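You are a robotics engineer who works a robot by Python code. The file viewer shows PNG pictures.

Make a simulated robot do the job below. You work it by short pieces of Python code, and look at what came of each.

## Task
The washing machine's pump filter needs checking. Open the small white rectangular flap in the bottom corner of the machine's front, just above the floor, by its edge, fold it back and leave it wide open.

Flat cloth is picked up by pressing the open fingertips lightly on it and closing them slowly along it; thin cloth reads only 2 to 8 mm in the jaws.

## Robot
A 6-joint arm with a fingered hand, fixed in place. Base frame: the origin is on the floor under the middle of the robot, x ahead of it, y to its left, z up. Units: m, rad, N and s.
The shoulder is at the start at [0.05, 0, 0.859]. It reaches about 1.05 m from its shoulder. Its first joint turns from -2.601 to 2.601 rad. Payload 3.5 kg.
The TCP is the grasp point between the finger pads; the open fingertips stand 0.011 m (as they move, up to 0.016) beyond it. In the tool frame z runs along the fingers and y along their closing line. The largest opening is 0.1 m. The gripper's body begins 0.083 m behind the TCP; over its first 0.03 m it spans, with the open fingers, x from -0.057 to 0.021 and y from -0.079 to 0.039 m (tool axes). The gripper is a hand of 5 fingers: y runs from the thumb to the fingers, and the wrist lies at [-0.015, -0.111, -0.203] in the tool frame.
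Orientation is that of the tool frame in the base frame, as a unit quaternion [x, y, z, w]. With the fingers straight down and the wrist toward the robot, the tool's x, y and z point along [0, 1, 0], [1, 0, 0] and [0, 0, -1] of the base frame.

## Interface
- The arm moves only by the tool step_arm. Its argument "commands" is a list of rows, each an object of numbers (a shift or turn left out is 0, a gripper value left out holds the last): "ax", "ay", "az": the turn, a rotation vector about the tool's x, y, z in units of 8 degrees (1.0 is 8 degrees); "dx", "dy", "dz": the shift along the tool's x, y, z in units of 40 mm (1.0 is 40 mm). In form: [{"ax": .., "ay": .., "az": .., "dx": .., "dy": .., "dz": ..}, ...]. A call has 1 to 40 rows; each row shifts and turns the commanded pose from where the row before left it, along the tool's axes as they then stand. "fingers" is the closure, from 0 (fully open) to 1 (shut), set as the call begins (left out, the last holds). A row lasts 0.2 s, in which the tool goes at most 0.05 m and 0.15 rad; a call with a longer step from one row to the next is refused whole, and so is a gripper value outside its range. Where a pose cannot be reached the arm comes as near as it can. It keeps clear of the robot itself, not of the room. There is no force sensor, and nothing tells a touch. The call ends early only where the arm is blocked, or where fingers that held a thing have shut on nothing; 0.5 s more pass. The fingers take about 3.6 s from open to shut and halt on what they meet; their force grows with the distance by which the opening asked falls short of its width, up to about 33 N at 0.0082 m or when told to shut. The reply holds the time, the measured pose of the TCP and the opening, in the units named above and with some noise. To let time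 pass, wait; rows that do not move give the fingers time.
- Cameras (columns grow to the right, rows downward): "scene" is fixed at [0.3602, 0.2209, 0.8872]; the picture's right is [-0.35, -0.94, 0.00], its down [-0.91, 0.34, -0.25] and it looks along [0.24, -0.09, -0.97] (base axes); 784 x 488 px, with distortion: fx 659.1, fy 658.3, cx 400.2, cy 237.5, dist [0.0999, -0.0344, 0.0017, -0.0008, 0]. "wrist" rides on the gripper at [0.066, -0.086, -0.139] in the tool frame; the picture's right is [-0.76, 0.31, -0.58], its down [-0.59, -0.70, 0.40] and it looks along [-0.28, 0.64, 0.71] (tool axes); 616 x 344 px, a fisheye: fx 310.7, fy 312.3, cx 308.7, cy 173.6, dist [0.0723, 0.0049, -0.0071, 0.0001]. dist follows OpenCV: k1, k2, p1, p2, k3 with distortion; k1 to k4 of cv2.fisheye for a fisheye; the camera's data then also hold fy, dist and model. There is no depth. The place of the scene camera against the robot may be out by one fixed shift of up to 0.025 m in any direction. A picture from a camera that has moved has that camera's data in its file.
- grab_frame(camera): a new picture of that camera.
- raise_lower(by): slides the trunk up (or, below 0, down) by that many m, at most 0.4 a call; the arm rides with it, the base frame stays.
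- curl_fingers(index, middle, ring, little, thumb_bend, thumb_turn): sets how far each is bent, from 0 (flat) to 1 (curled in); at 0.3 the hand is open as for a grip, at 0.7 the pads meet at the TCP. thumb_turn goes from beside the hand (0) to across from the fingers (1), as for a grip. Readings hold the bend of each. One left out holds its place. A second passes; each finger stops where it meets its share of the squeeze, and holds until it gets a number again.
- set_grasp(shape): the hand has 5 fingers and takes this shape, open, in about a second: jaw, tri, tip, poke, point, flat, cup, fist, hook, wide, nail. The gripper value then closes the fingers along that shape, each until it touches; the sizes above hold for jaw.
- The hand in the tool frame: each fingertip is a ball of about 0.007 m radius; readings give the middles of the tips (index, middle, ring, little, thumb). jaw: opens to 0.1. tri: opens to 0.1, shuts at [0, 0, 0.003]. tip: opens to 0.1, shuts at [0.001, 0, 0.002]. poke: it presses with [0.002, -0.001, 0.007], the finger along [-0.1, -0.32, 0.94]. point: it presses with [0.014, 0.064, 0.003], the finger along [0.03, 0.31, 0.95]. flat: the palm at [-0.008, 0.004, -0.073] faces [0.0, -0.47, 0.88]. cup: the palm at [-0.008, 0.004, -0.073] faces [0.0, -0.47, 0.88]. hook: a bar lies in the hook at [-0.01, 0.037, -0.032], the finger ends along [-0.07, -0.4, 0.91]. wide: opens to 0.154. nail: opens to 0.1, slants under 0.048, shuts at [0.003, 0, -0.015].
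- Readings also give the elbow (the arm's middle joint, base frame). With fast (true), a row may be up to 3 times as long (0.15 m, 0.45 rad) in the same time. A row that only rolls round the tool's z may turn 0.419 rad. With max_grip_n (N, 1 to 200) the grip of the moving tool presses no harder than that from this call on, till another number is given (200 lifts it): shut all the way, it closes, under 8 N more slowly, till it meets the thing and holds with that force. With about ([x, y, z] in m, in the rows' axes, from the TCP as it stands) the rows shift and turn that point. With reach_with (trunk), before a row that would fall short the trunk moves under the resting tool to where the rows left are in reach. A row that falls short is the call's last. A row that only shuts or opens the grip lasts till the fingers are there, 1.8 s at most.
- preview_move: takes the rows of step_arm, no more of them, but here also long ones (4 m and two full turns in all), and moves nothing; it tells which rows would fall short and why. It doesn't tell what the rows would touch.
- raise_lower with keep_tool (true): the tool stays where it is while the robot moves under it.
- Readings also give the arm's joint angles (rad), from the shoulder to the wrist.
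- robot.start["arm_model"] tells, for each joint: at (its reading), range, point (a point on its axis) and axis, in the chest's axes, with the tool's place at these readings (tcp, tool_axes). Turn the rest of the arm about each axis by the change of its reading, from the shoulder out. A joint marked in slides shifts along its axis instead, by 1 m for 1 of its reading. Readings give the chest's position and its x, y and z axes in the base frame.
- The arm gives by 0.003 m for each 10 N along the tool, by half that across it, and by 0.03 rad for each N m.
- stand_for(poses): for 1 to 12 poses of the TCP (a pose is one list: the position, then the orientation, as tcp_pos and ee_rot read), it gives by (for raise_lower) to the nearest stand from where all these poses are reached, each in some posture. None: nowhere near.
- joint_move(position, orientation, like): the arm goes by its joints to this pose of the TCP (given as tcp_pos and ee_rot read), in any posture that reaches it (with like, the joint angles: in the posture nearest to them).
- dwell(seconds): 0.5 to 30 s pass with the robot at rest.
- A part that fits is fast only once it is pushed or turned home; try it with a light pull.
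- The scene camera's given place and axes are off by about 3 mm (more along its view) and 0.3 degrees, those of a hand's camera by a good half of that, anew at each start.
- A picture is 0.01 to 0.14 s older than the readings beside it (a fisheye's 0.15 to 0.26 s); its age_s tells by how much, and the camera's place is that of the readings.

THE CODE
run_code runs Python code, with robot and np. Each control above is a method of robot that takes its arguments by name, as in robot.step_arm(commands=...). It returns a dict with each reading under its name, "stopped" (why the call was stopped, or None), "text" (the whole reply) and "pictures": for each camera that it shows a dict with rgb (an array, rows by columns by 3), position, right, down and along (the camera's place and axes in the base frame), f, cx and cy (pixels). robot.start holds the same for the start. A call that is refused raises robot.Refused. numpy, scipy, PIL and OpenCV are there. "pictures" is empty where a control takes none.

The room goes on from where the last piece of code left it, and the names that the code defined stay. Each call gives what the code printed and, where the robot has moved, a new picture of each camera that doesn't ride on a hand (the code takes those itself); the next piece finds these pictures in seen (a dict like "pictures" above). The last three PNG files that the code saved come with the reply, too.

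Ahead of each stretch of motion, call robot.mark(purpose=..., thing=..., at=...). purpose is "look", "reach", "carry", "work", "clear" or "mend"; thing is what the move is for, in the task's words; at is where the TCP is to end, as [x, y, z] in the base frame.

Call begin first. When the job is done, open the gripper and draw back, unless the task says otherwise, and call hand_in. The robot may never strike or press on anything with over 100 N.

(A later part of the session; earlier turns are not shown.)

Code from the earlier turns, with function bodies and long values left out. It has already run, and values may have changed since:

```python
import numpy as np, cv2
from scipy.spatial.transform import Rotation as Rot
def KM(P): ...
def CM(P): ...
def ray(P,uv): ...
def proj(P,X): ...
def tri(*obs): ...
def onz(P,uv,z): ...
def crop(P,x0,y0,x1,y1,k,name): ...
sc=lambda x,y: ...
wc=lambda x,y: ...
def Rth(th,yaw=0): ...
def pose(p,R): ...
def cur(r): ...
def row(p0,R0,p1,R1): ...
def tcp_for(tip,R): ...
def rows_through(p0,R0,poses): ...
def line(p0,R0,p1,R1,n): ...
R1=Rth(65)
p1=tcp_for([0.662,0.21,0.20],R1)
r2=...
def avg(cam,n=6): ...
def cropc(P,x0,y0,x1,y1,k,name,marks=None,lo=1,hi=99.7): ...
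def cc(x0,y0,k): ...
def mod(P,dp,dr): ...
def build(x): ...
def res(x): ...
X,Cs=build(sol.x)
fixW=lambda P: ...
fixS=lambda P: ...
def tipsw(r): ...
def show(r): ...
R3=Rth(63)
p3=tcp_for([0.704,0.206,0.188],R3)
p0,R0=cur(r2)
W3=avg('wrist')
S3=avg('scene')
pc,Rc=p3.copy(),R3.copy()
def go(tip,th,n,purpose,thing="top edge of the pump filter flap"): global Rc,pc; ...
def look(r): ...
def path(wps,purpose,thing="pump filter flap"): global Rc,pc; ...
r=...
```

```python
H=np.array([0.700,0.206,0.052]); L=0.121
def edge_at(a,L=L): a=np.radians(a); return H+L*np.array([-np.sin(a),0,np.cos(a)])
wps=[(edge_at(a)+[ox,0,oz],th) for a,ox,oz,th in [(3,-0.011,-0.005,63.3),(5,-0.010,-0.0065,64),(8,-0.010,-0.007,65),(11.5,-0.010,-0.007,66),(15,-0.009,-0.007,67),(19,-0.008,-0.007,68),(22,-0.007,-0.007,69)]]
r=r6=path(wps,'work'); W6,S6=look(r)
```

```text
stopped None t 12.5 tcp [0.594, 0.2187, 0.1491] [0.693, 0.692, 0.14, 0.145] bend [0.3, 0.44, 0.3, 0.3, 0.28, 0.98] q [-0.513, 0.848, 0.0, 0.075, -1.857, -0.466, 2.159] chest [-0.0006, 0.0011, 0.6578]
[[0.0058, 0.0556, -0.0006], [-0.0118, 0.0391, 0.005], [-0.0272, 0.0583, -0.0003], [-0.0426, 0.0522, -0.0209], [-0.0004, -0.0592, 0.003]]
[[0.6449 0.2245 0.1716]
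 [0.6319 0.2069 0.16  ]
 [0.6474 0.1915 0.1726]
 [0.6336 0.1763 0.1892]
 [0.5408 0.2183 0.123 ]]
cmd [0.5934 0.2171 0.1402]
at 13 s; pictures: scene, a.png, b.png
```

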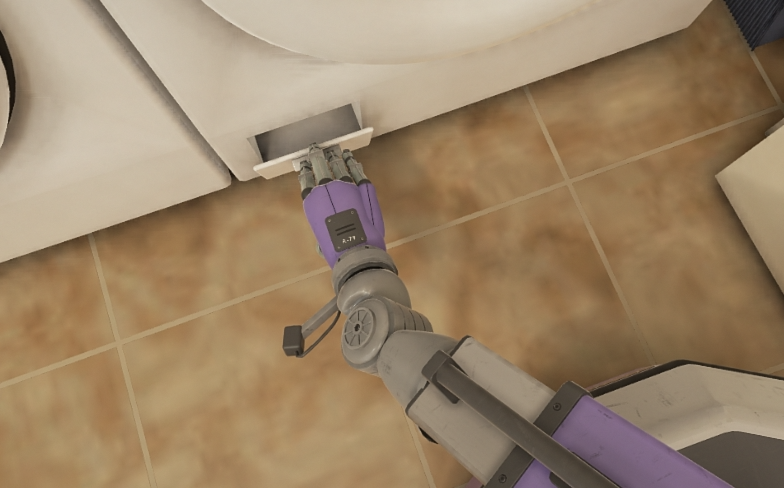

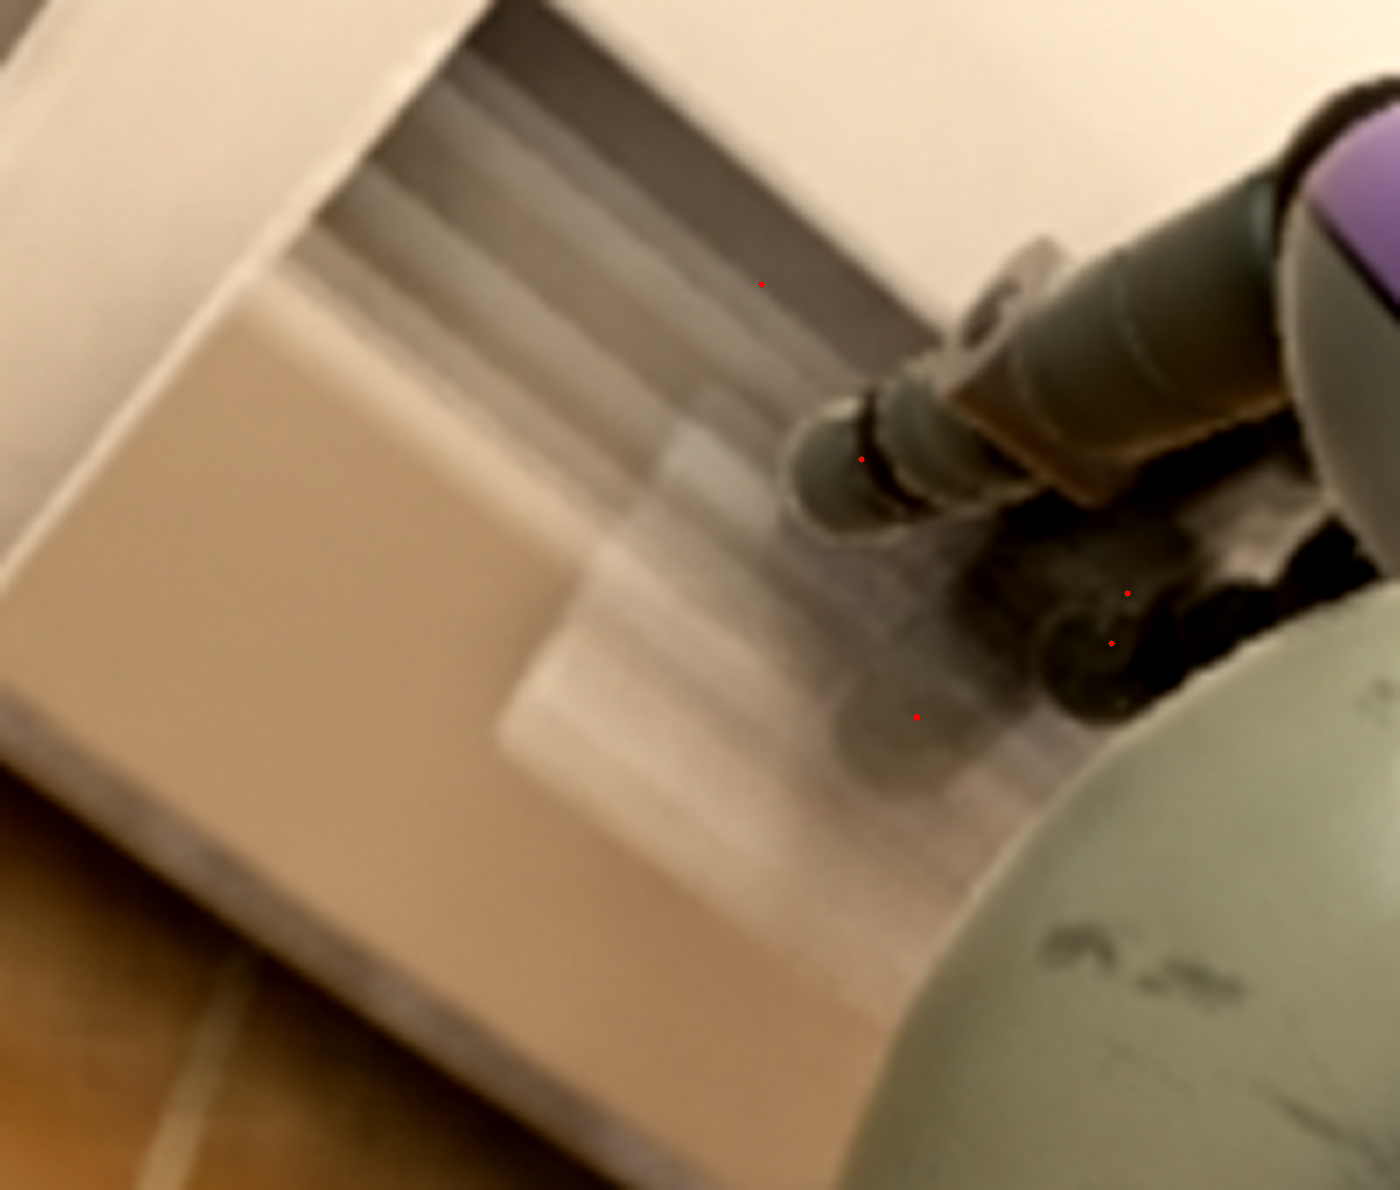

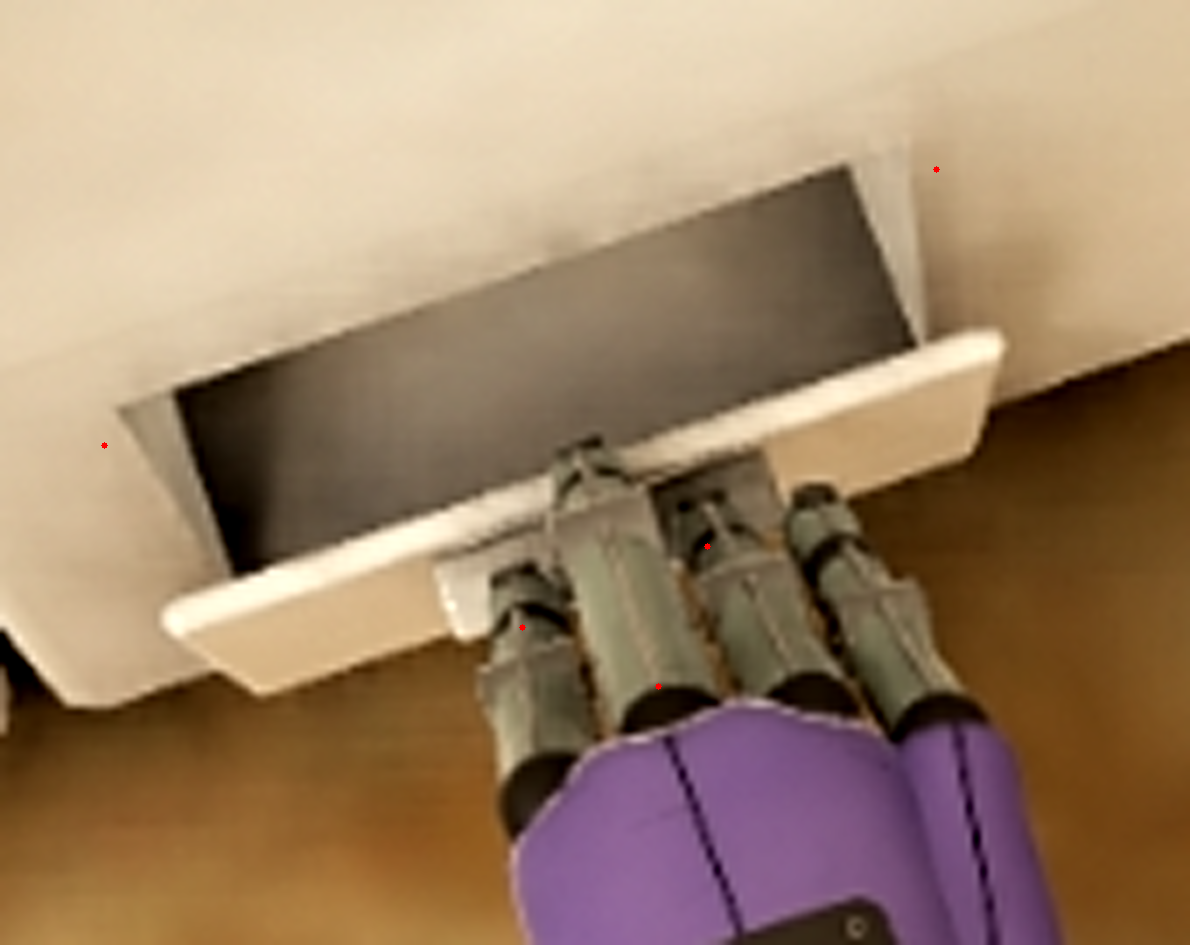

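```python
for i in range(3):
    g=robot.grab_frame(camera='wrist'); print(g['text'][:700]); 
W=g['pictures']['wrist']; S=robot.grab_frame(camera='scene')['pictures']['scene']
def flap_pts(a,H=H,keys=('TL','TR','lipLt','lipRt','BL','BR')):
    R=Rot.from_euler('y',-a,degrees=True).as_matrix()
    return np.array([H+R@(X[k]-H) for k in keys])
mk=np.concatenate([flap_pts(a,keys=('TL','TR')) for a in range(0,50,5)])
cropc(fixW(W),180,60,420,270,6,'a.png',lo=3,marks=mk)
cropc(fixS(S),230,80,400,215,7,'b.png',marks=mk)
```

```text
taken
taken
taken
at 13 s; pictures: a.png, b.png
```

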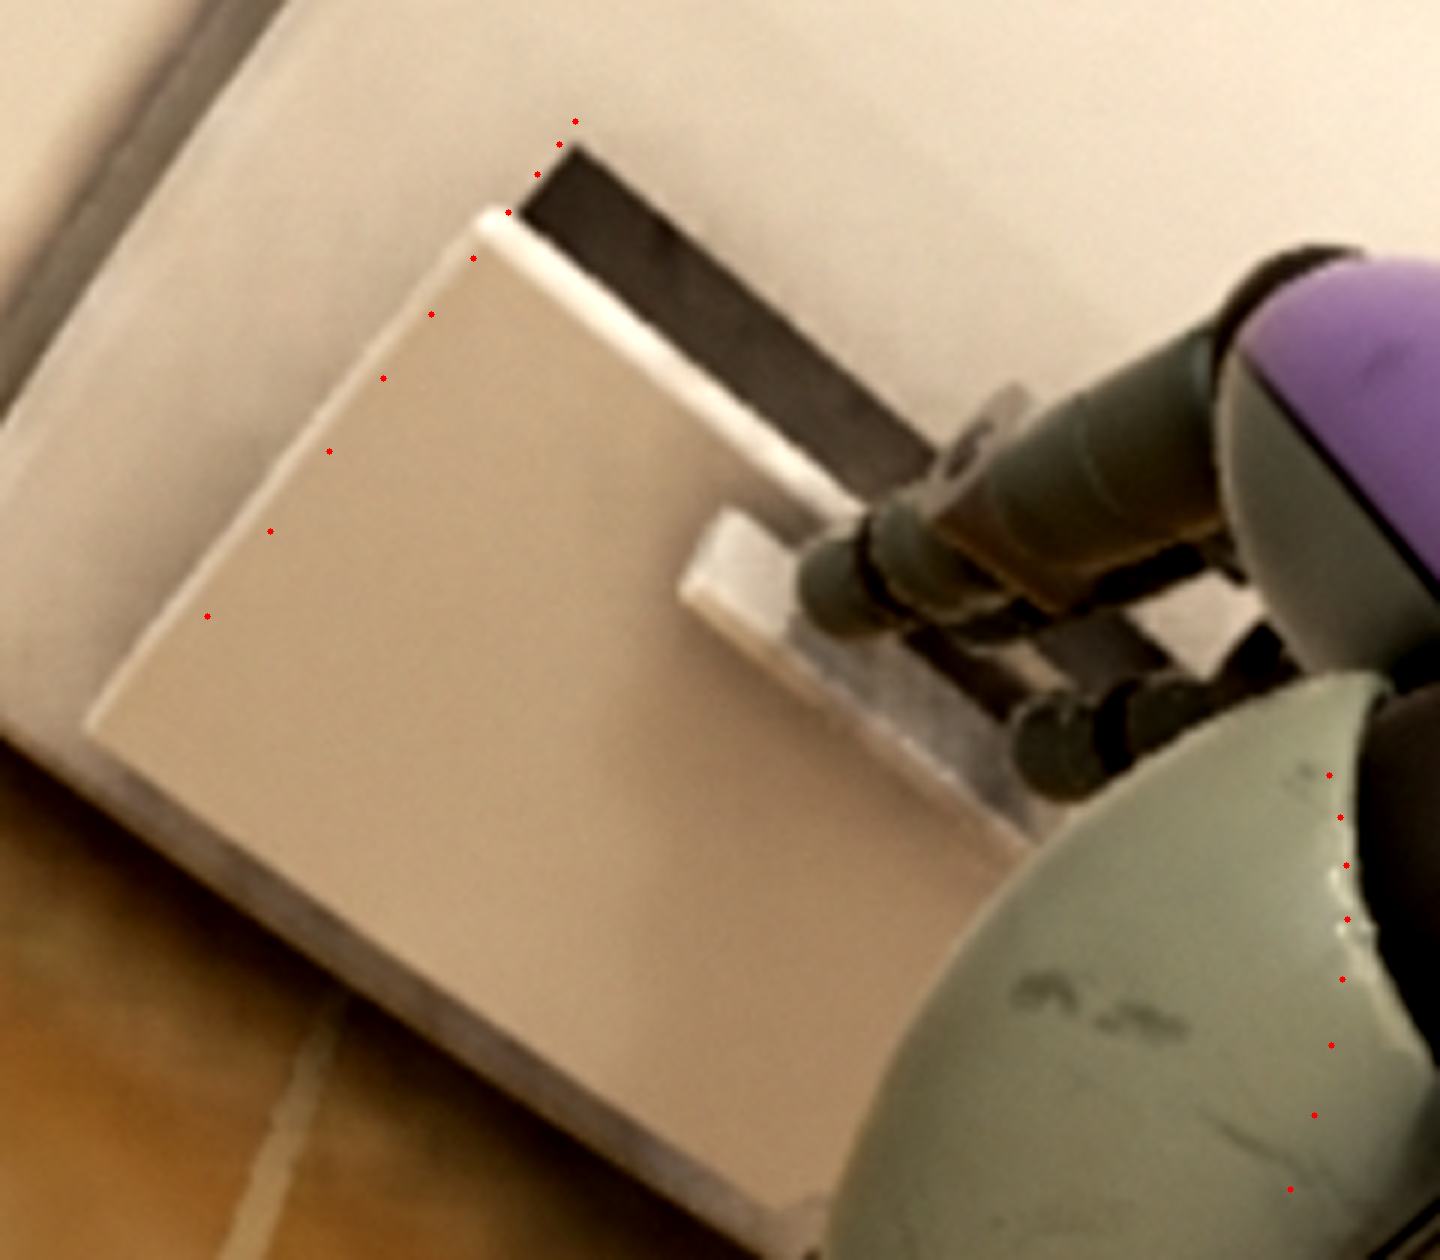

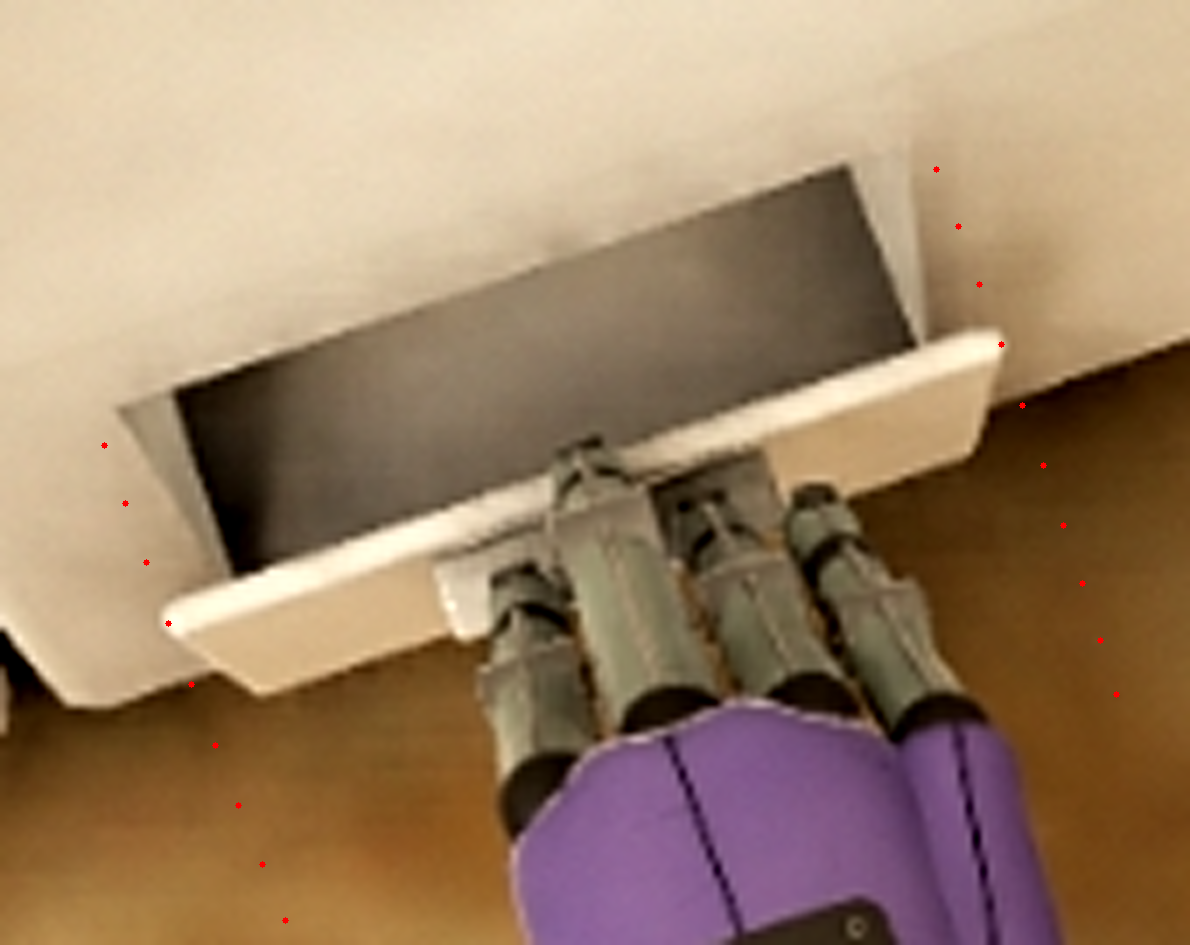

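```python
r=r7=robot.dwell(seconds=0.5); show(r); print(pc,Rot.from_matrix(Rc).as_quat())
def look2(r,angs=range(0,110,10)):
    W=robot.grab_frame(camera='wrist')['pictures']['wrist']; S=robot.grab_frame(camera='scene')['pictures']['scene']
    mk=np.concatenate([flap_pts(a,keys=('TL','TR')) for a in angs]+[tipsw(r)[:3]])
    cropc(fixW(W),150,20,450,290,5,'a.png',lo=1,marks=mk)
    cropc(fixS(S),225,85,425,275,6,'b.png',marks=mk)
    return W,S
W7,S7=look2(r)
```

```text
stopped None t 13.6 tcp [0.597, 0.2181, 0.1462] [0.693, 0.692, 0.142, 0.145] bend [0.3, 0.27, 0.3, 0.3, 0.22, 0.98] q [-0.511, 0.846, 0.0, 0.077, -1.868, -0.463, 2.169] chest [-0.0003, 0.0011, 0.6579]
[[0.0058, 0.0556, -0.0006], [-0.0115, 0.0619, 0.002], [-0.0272, 0.0583, -0.0003], [-0.0426, 0.0522, -0.0209], [-0.0004, -0.0592, 0.003]]
[[0.6478 0.2239 0.1688]
 [0.6546 0.2066 0.169 ]
 [0.6503 0.1909 0.1697]
 [0.6365 0.1756 0.1863]
 [0.5439 0.2177 0.1199]]
[0.5934 0.2171 0.1402] [0.6953 0.6953 0.1289 0.1289]
at 14 s; pictures: scene, a.png, b.png
```

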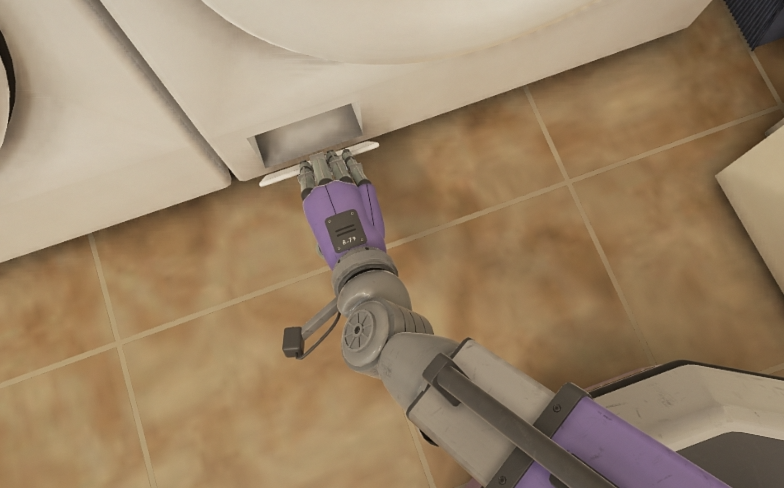

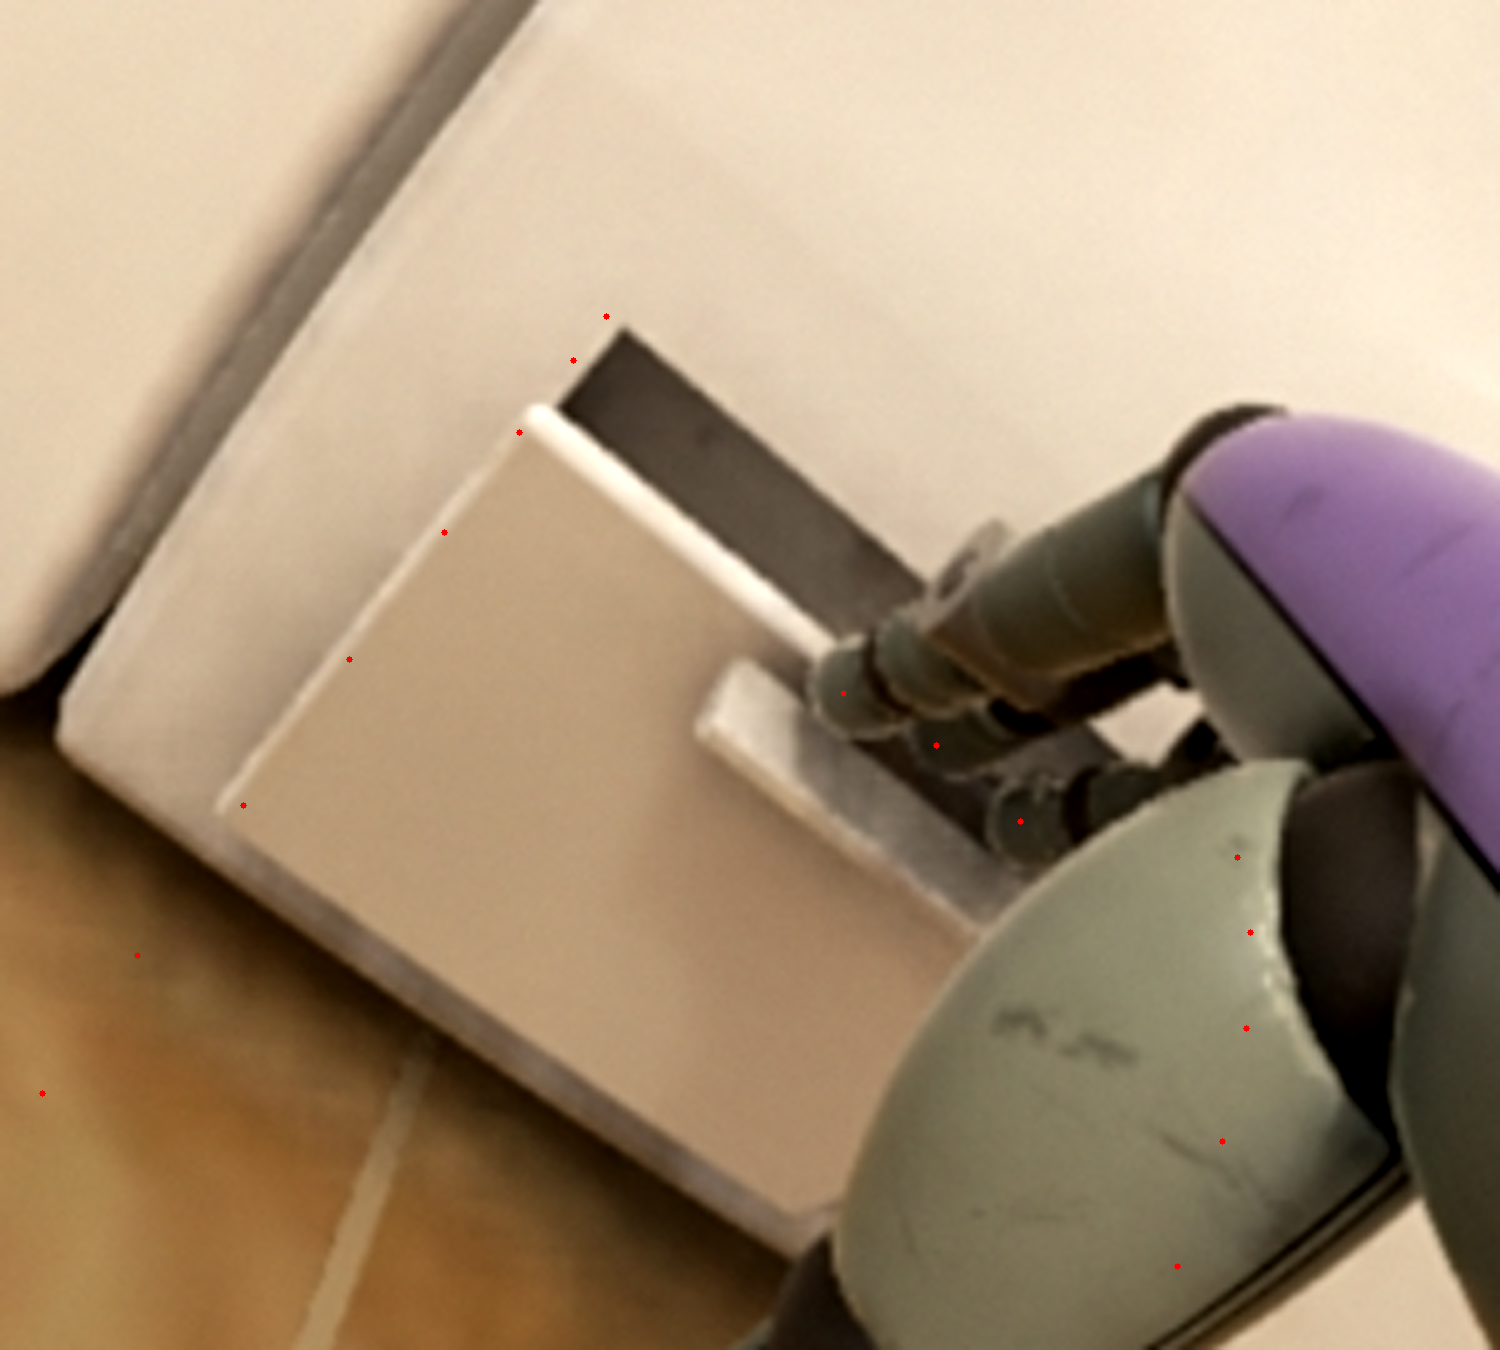

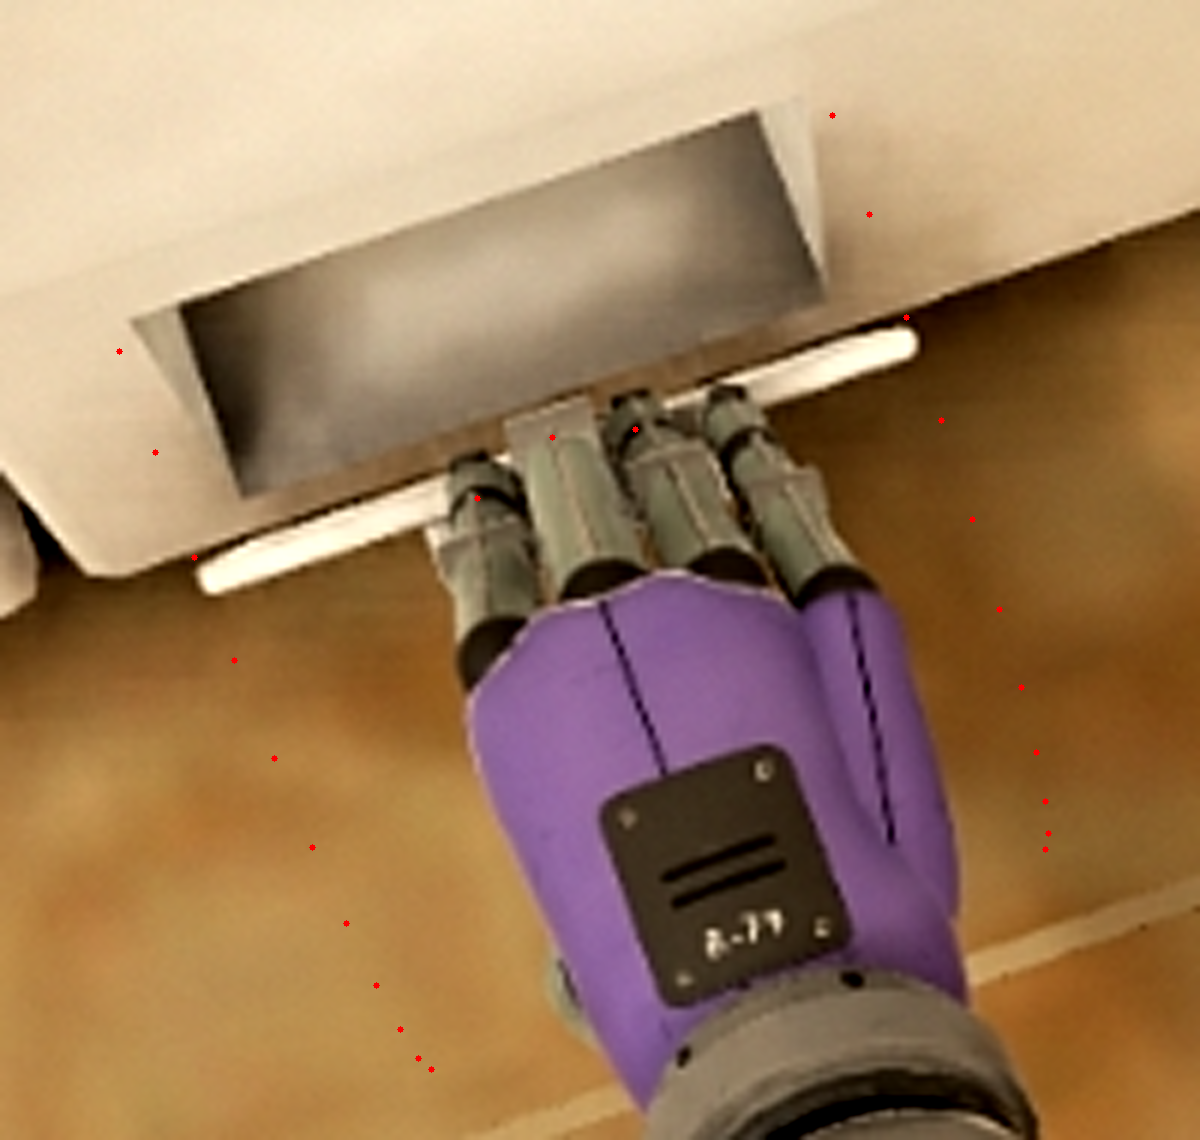

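```python
wps=[(edge_at(a,l),th) for a,l,th in [(29,0.120,70),(33,0.1215,71.5),(38,0.1215,73.5),(43,0.121,75.5),(48,0.120,77.5),(53,0.118,79.5),(58,0.116,81.5),(63,0.113,83.5),(67,0.110,85),(70,0.108,86)]]
r=r8=path(wps,'work'); W8,S8=look2(r)
```

```text
stopped None t 17.4 tcp [0.5453, 0.2195, 0.0896] [0.707, 0.706, 0.027, 0.025] bend [0.3, 0.3, 0.3, 0.3, 0.28, 0.98] q [-0.503, 0.843, 0.0, 0.084, -1.059, -0.37, 1.424] chest [0.0002, 0.0003, 0.6578]
[[0.0058, 0.0556, -0.0006], [-0.0101, 0.0568, 0.0034], [-0.0272, 0.0583, -0.0003], [-0.0426, 0.0522, -0.0209], [-0.0004, -0.0592, 0.003]]
[[0.6007 0.2252 0.0943]
 [0.6022 0.2093 0.0904]
 [0.6034 0.1922 0.0941]
 [0.5958 0.1768 0.1142]
 [0.4865 0.2192 0.0823]]
cmd [0.5417 0.2171 0.0886]
at 17 s; pictures: scene, a.png, b.png
```

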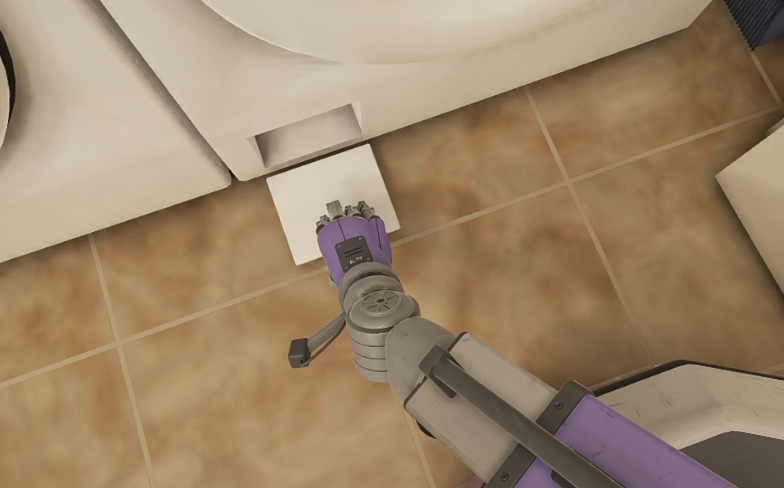

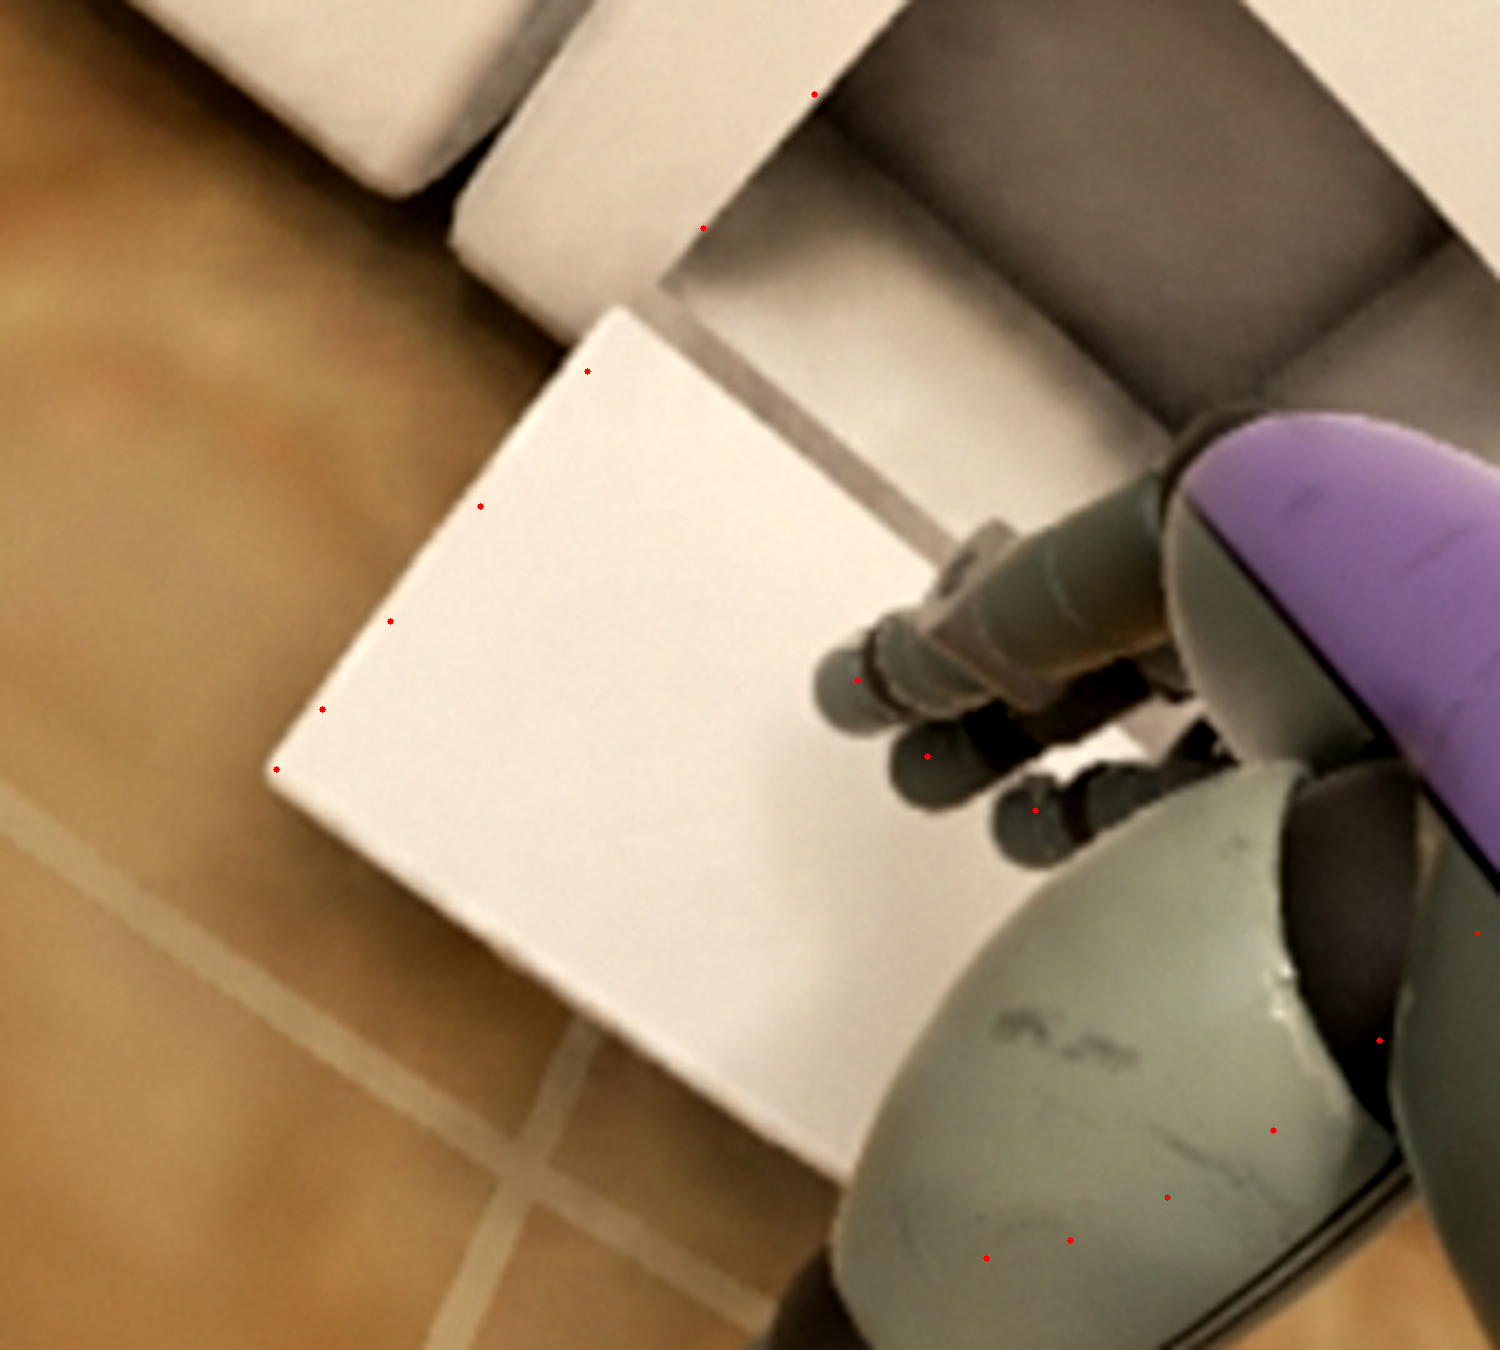

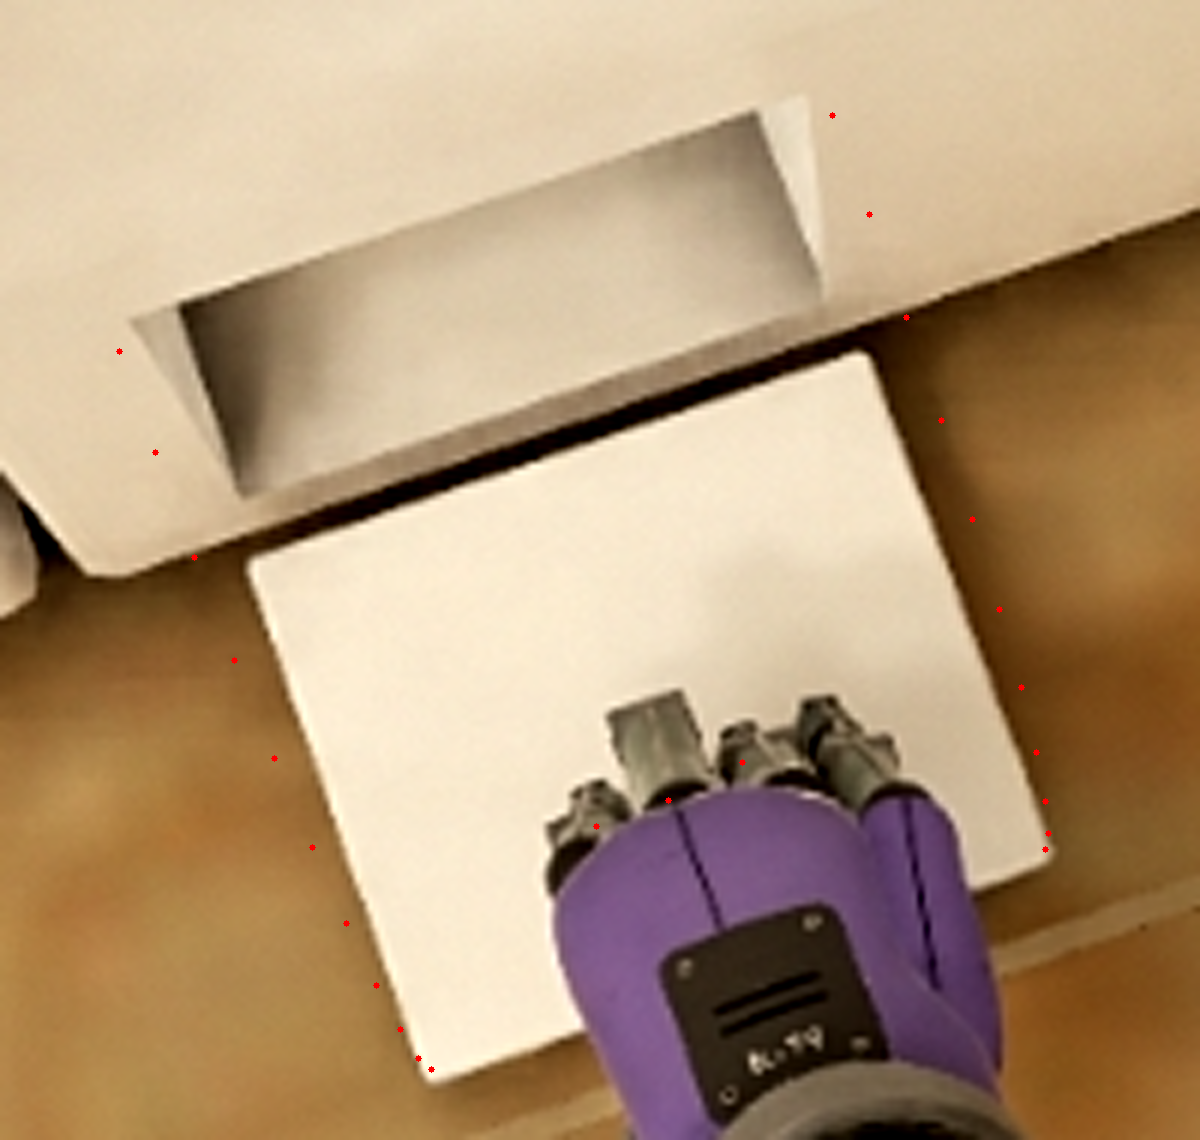

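```python
a=cc(150,20,5);b=cc(225,85,6)
f,e=tri((fixW(W8),a(266,768)),(fixS(S8),b(431,1088))); h,e2=tri((fixW(W8),a(618,303)),(fixS(S8),b(245,561)))
print(f,e,h,e2,'len',np.linalg.norm(f-h),'angle',np.degrees(np.arctan2(h[0]-f[0],f[2]-h[2])))
W=robot.grab_frame(camera='wrist')['pictures']['wrist']
print('change',np.percentile(np.abs(W['rgb'].astype(int)-W8['rgb']),[50,99,99.9]))
```

```text
[0.575  0.2796 0.0357] [0.0004, 0.0004] [0.7008 0.2793 0.0476] [0.0001, 0.0001] len 0.12644941387434155 angle 95.37773891010136
change [18. 31. 33.]
at 17 s; pictures: none, as the robot has not moved
```

```python
R9=Rth(88); p9=np.array([0.535,0.217,0.205])
rows=rows_through(pc,Rc,line(pc,Rc,p9,R9,6)); pv=robot.preview_move(commands=rows)['text']; print(pv)
if 'would fall short' not in pv:
    robot.mark(purpose='clear',thing='pump filter flap',at=[float(v) for v in p9])
    r=robot.step_arm(commands=rows); show(r); W9,S9=look2(r,angs=(90,100))
```

```text
every row is in reach
fingertips at the last pose, as now bent (base frame): [[0.594, 0.225, 0.207], [0.595, 0.209, 0.204], [0.596, 0.192, 0.207], [0.59, 0.176, 0.228], [0.48, 0.219, 0.199]]
stopped None t 19.3 tcp [0.5374, 0.219, 0.2018] [0.707, 0.707, 0.015, 0.014] bend [0.3, 0.3, 0.3, 0.3, 0.28, 0.98] q [-0.506, 1.023, 0.0, 0.012, -0.693, -0.501, 1.035] chest [0.0002, 0.0003, 0.6578]
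[[0.0058, 0.0556, -0.0006], [-0.0101, 0.0568, 0.0034], [-0.0272, 0.0583, -0.0003], [-0.0426, 0.0522, -0.0209], [-0.0004, -0.0592, 0.003]]
[[0.5929 0.2248 0.2047]
 [0.5943 0.2089 0.2007]
 [0.5956 0.1918 0.2045]
 [0.5887 0.1764 0.2248]
 [0.4784 0.2186 0.1964]]
at 19 s; pictures: scene, a.png, b.png
```

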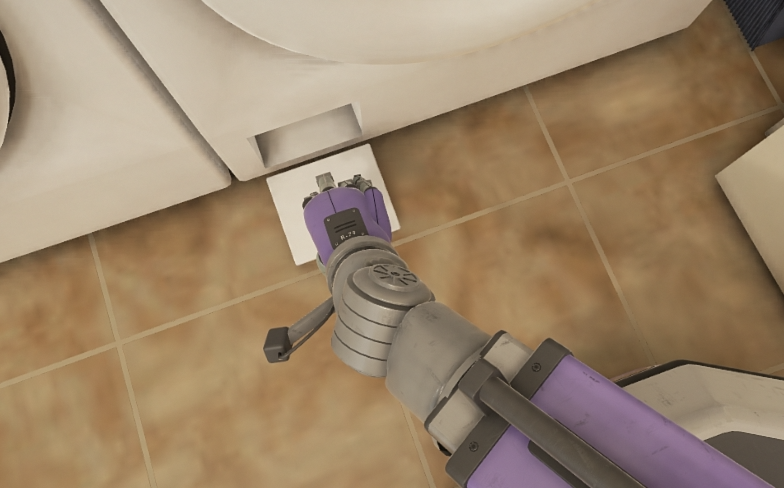

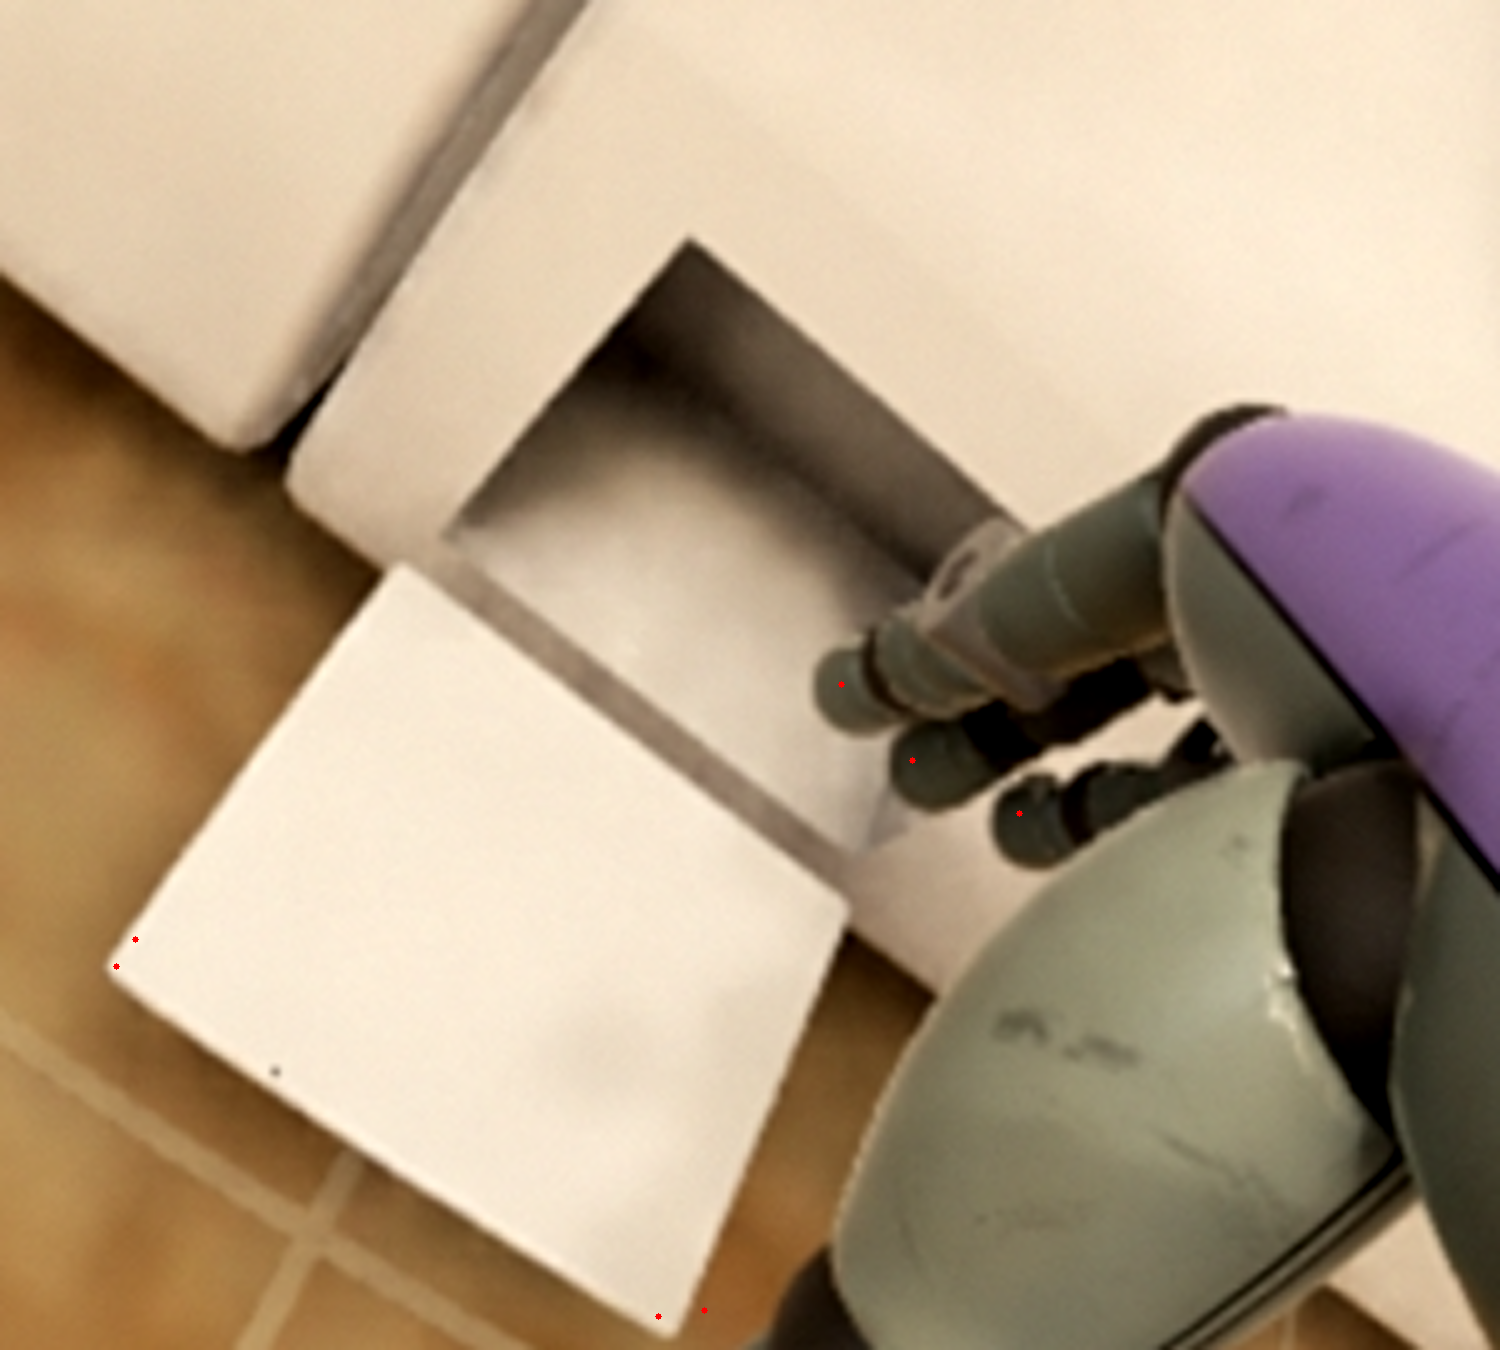

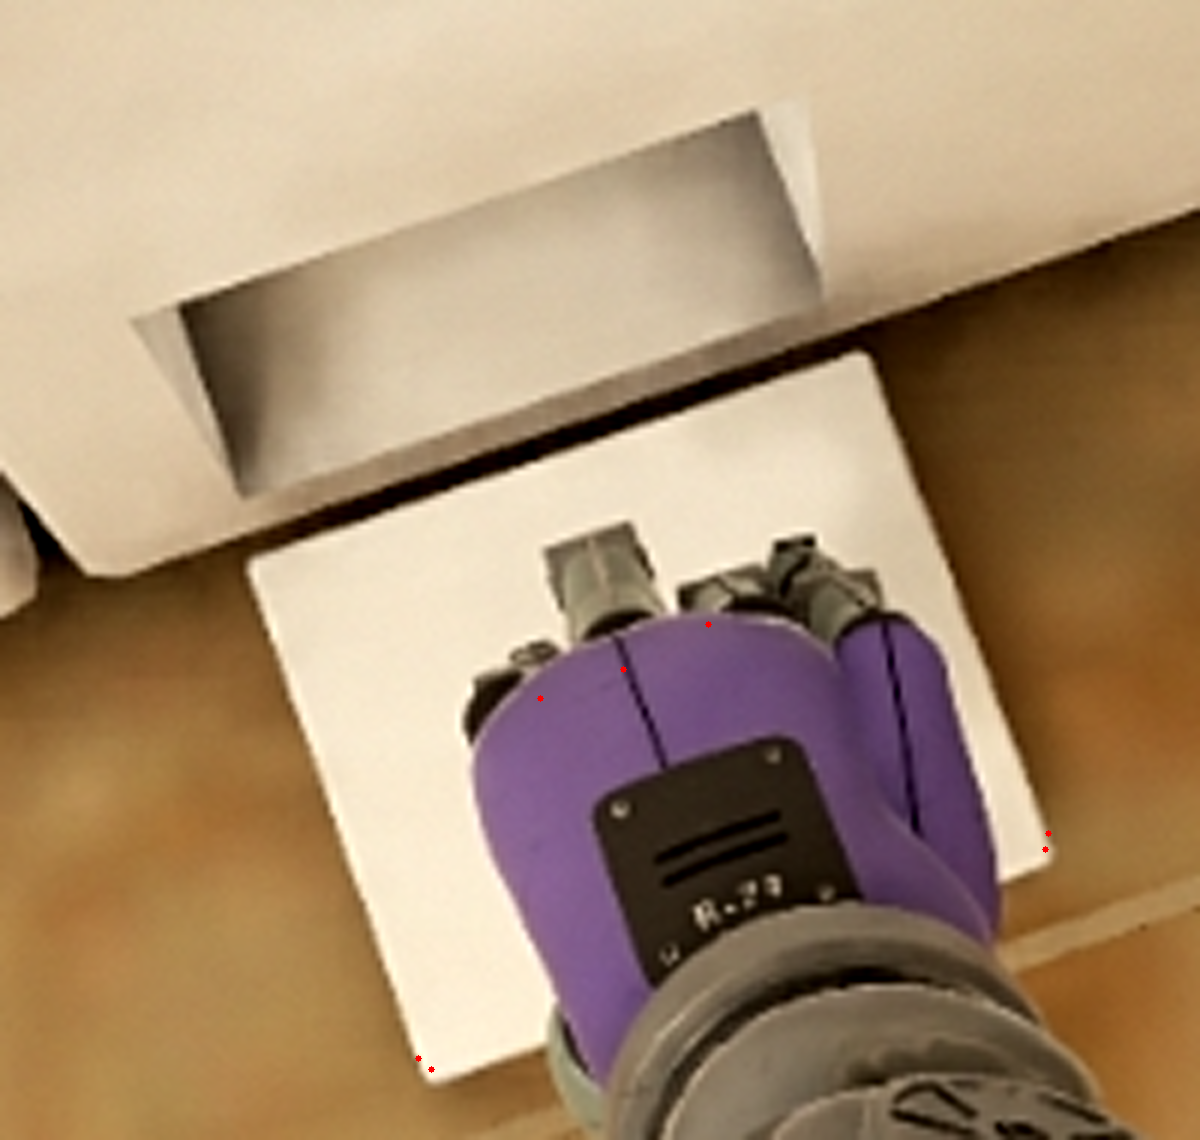

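Request:
hand_in()

```text
Handed in.
```

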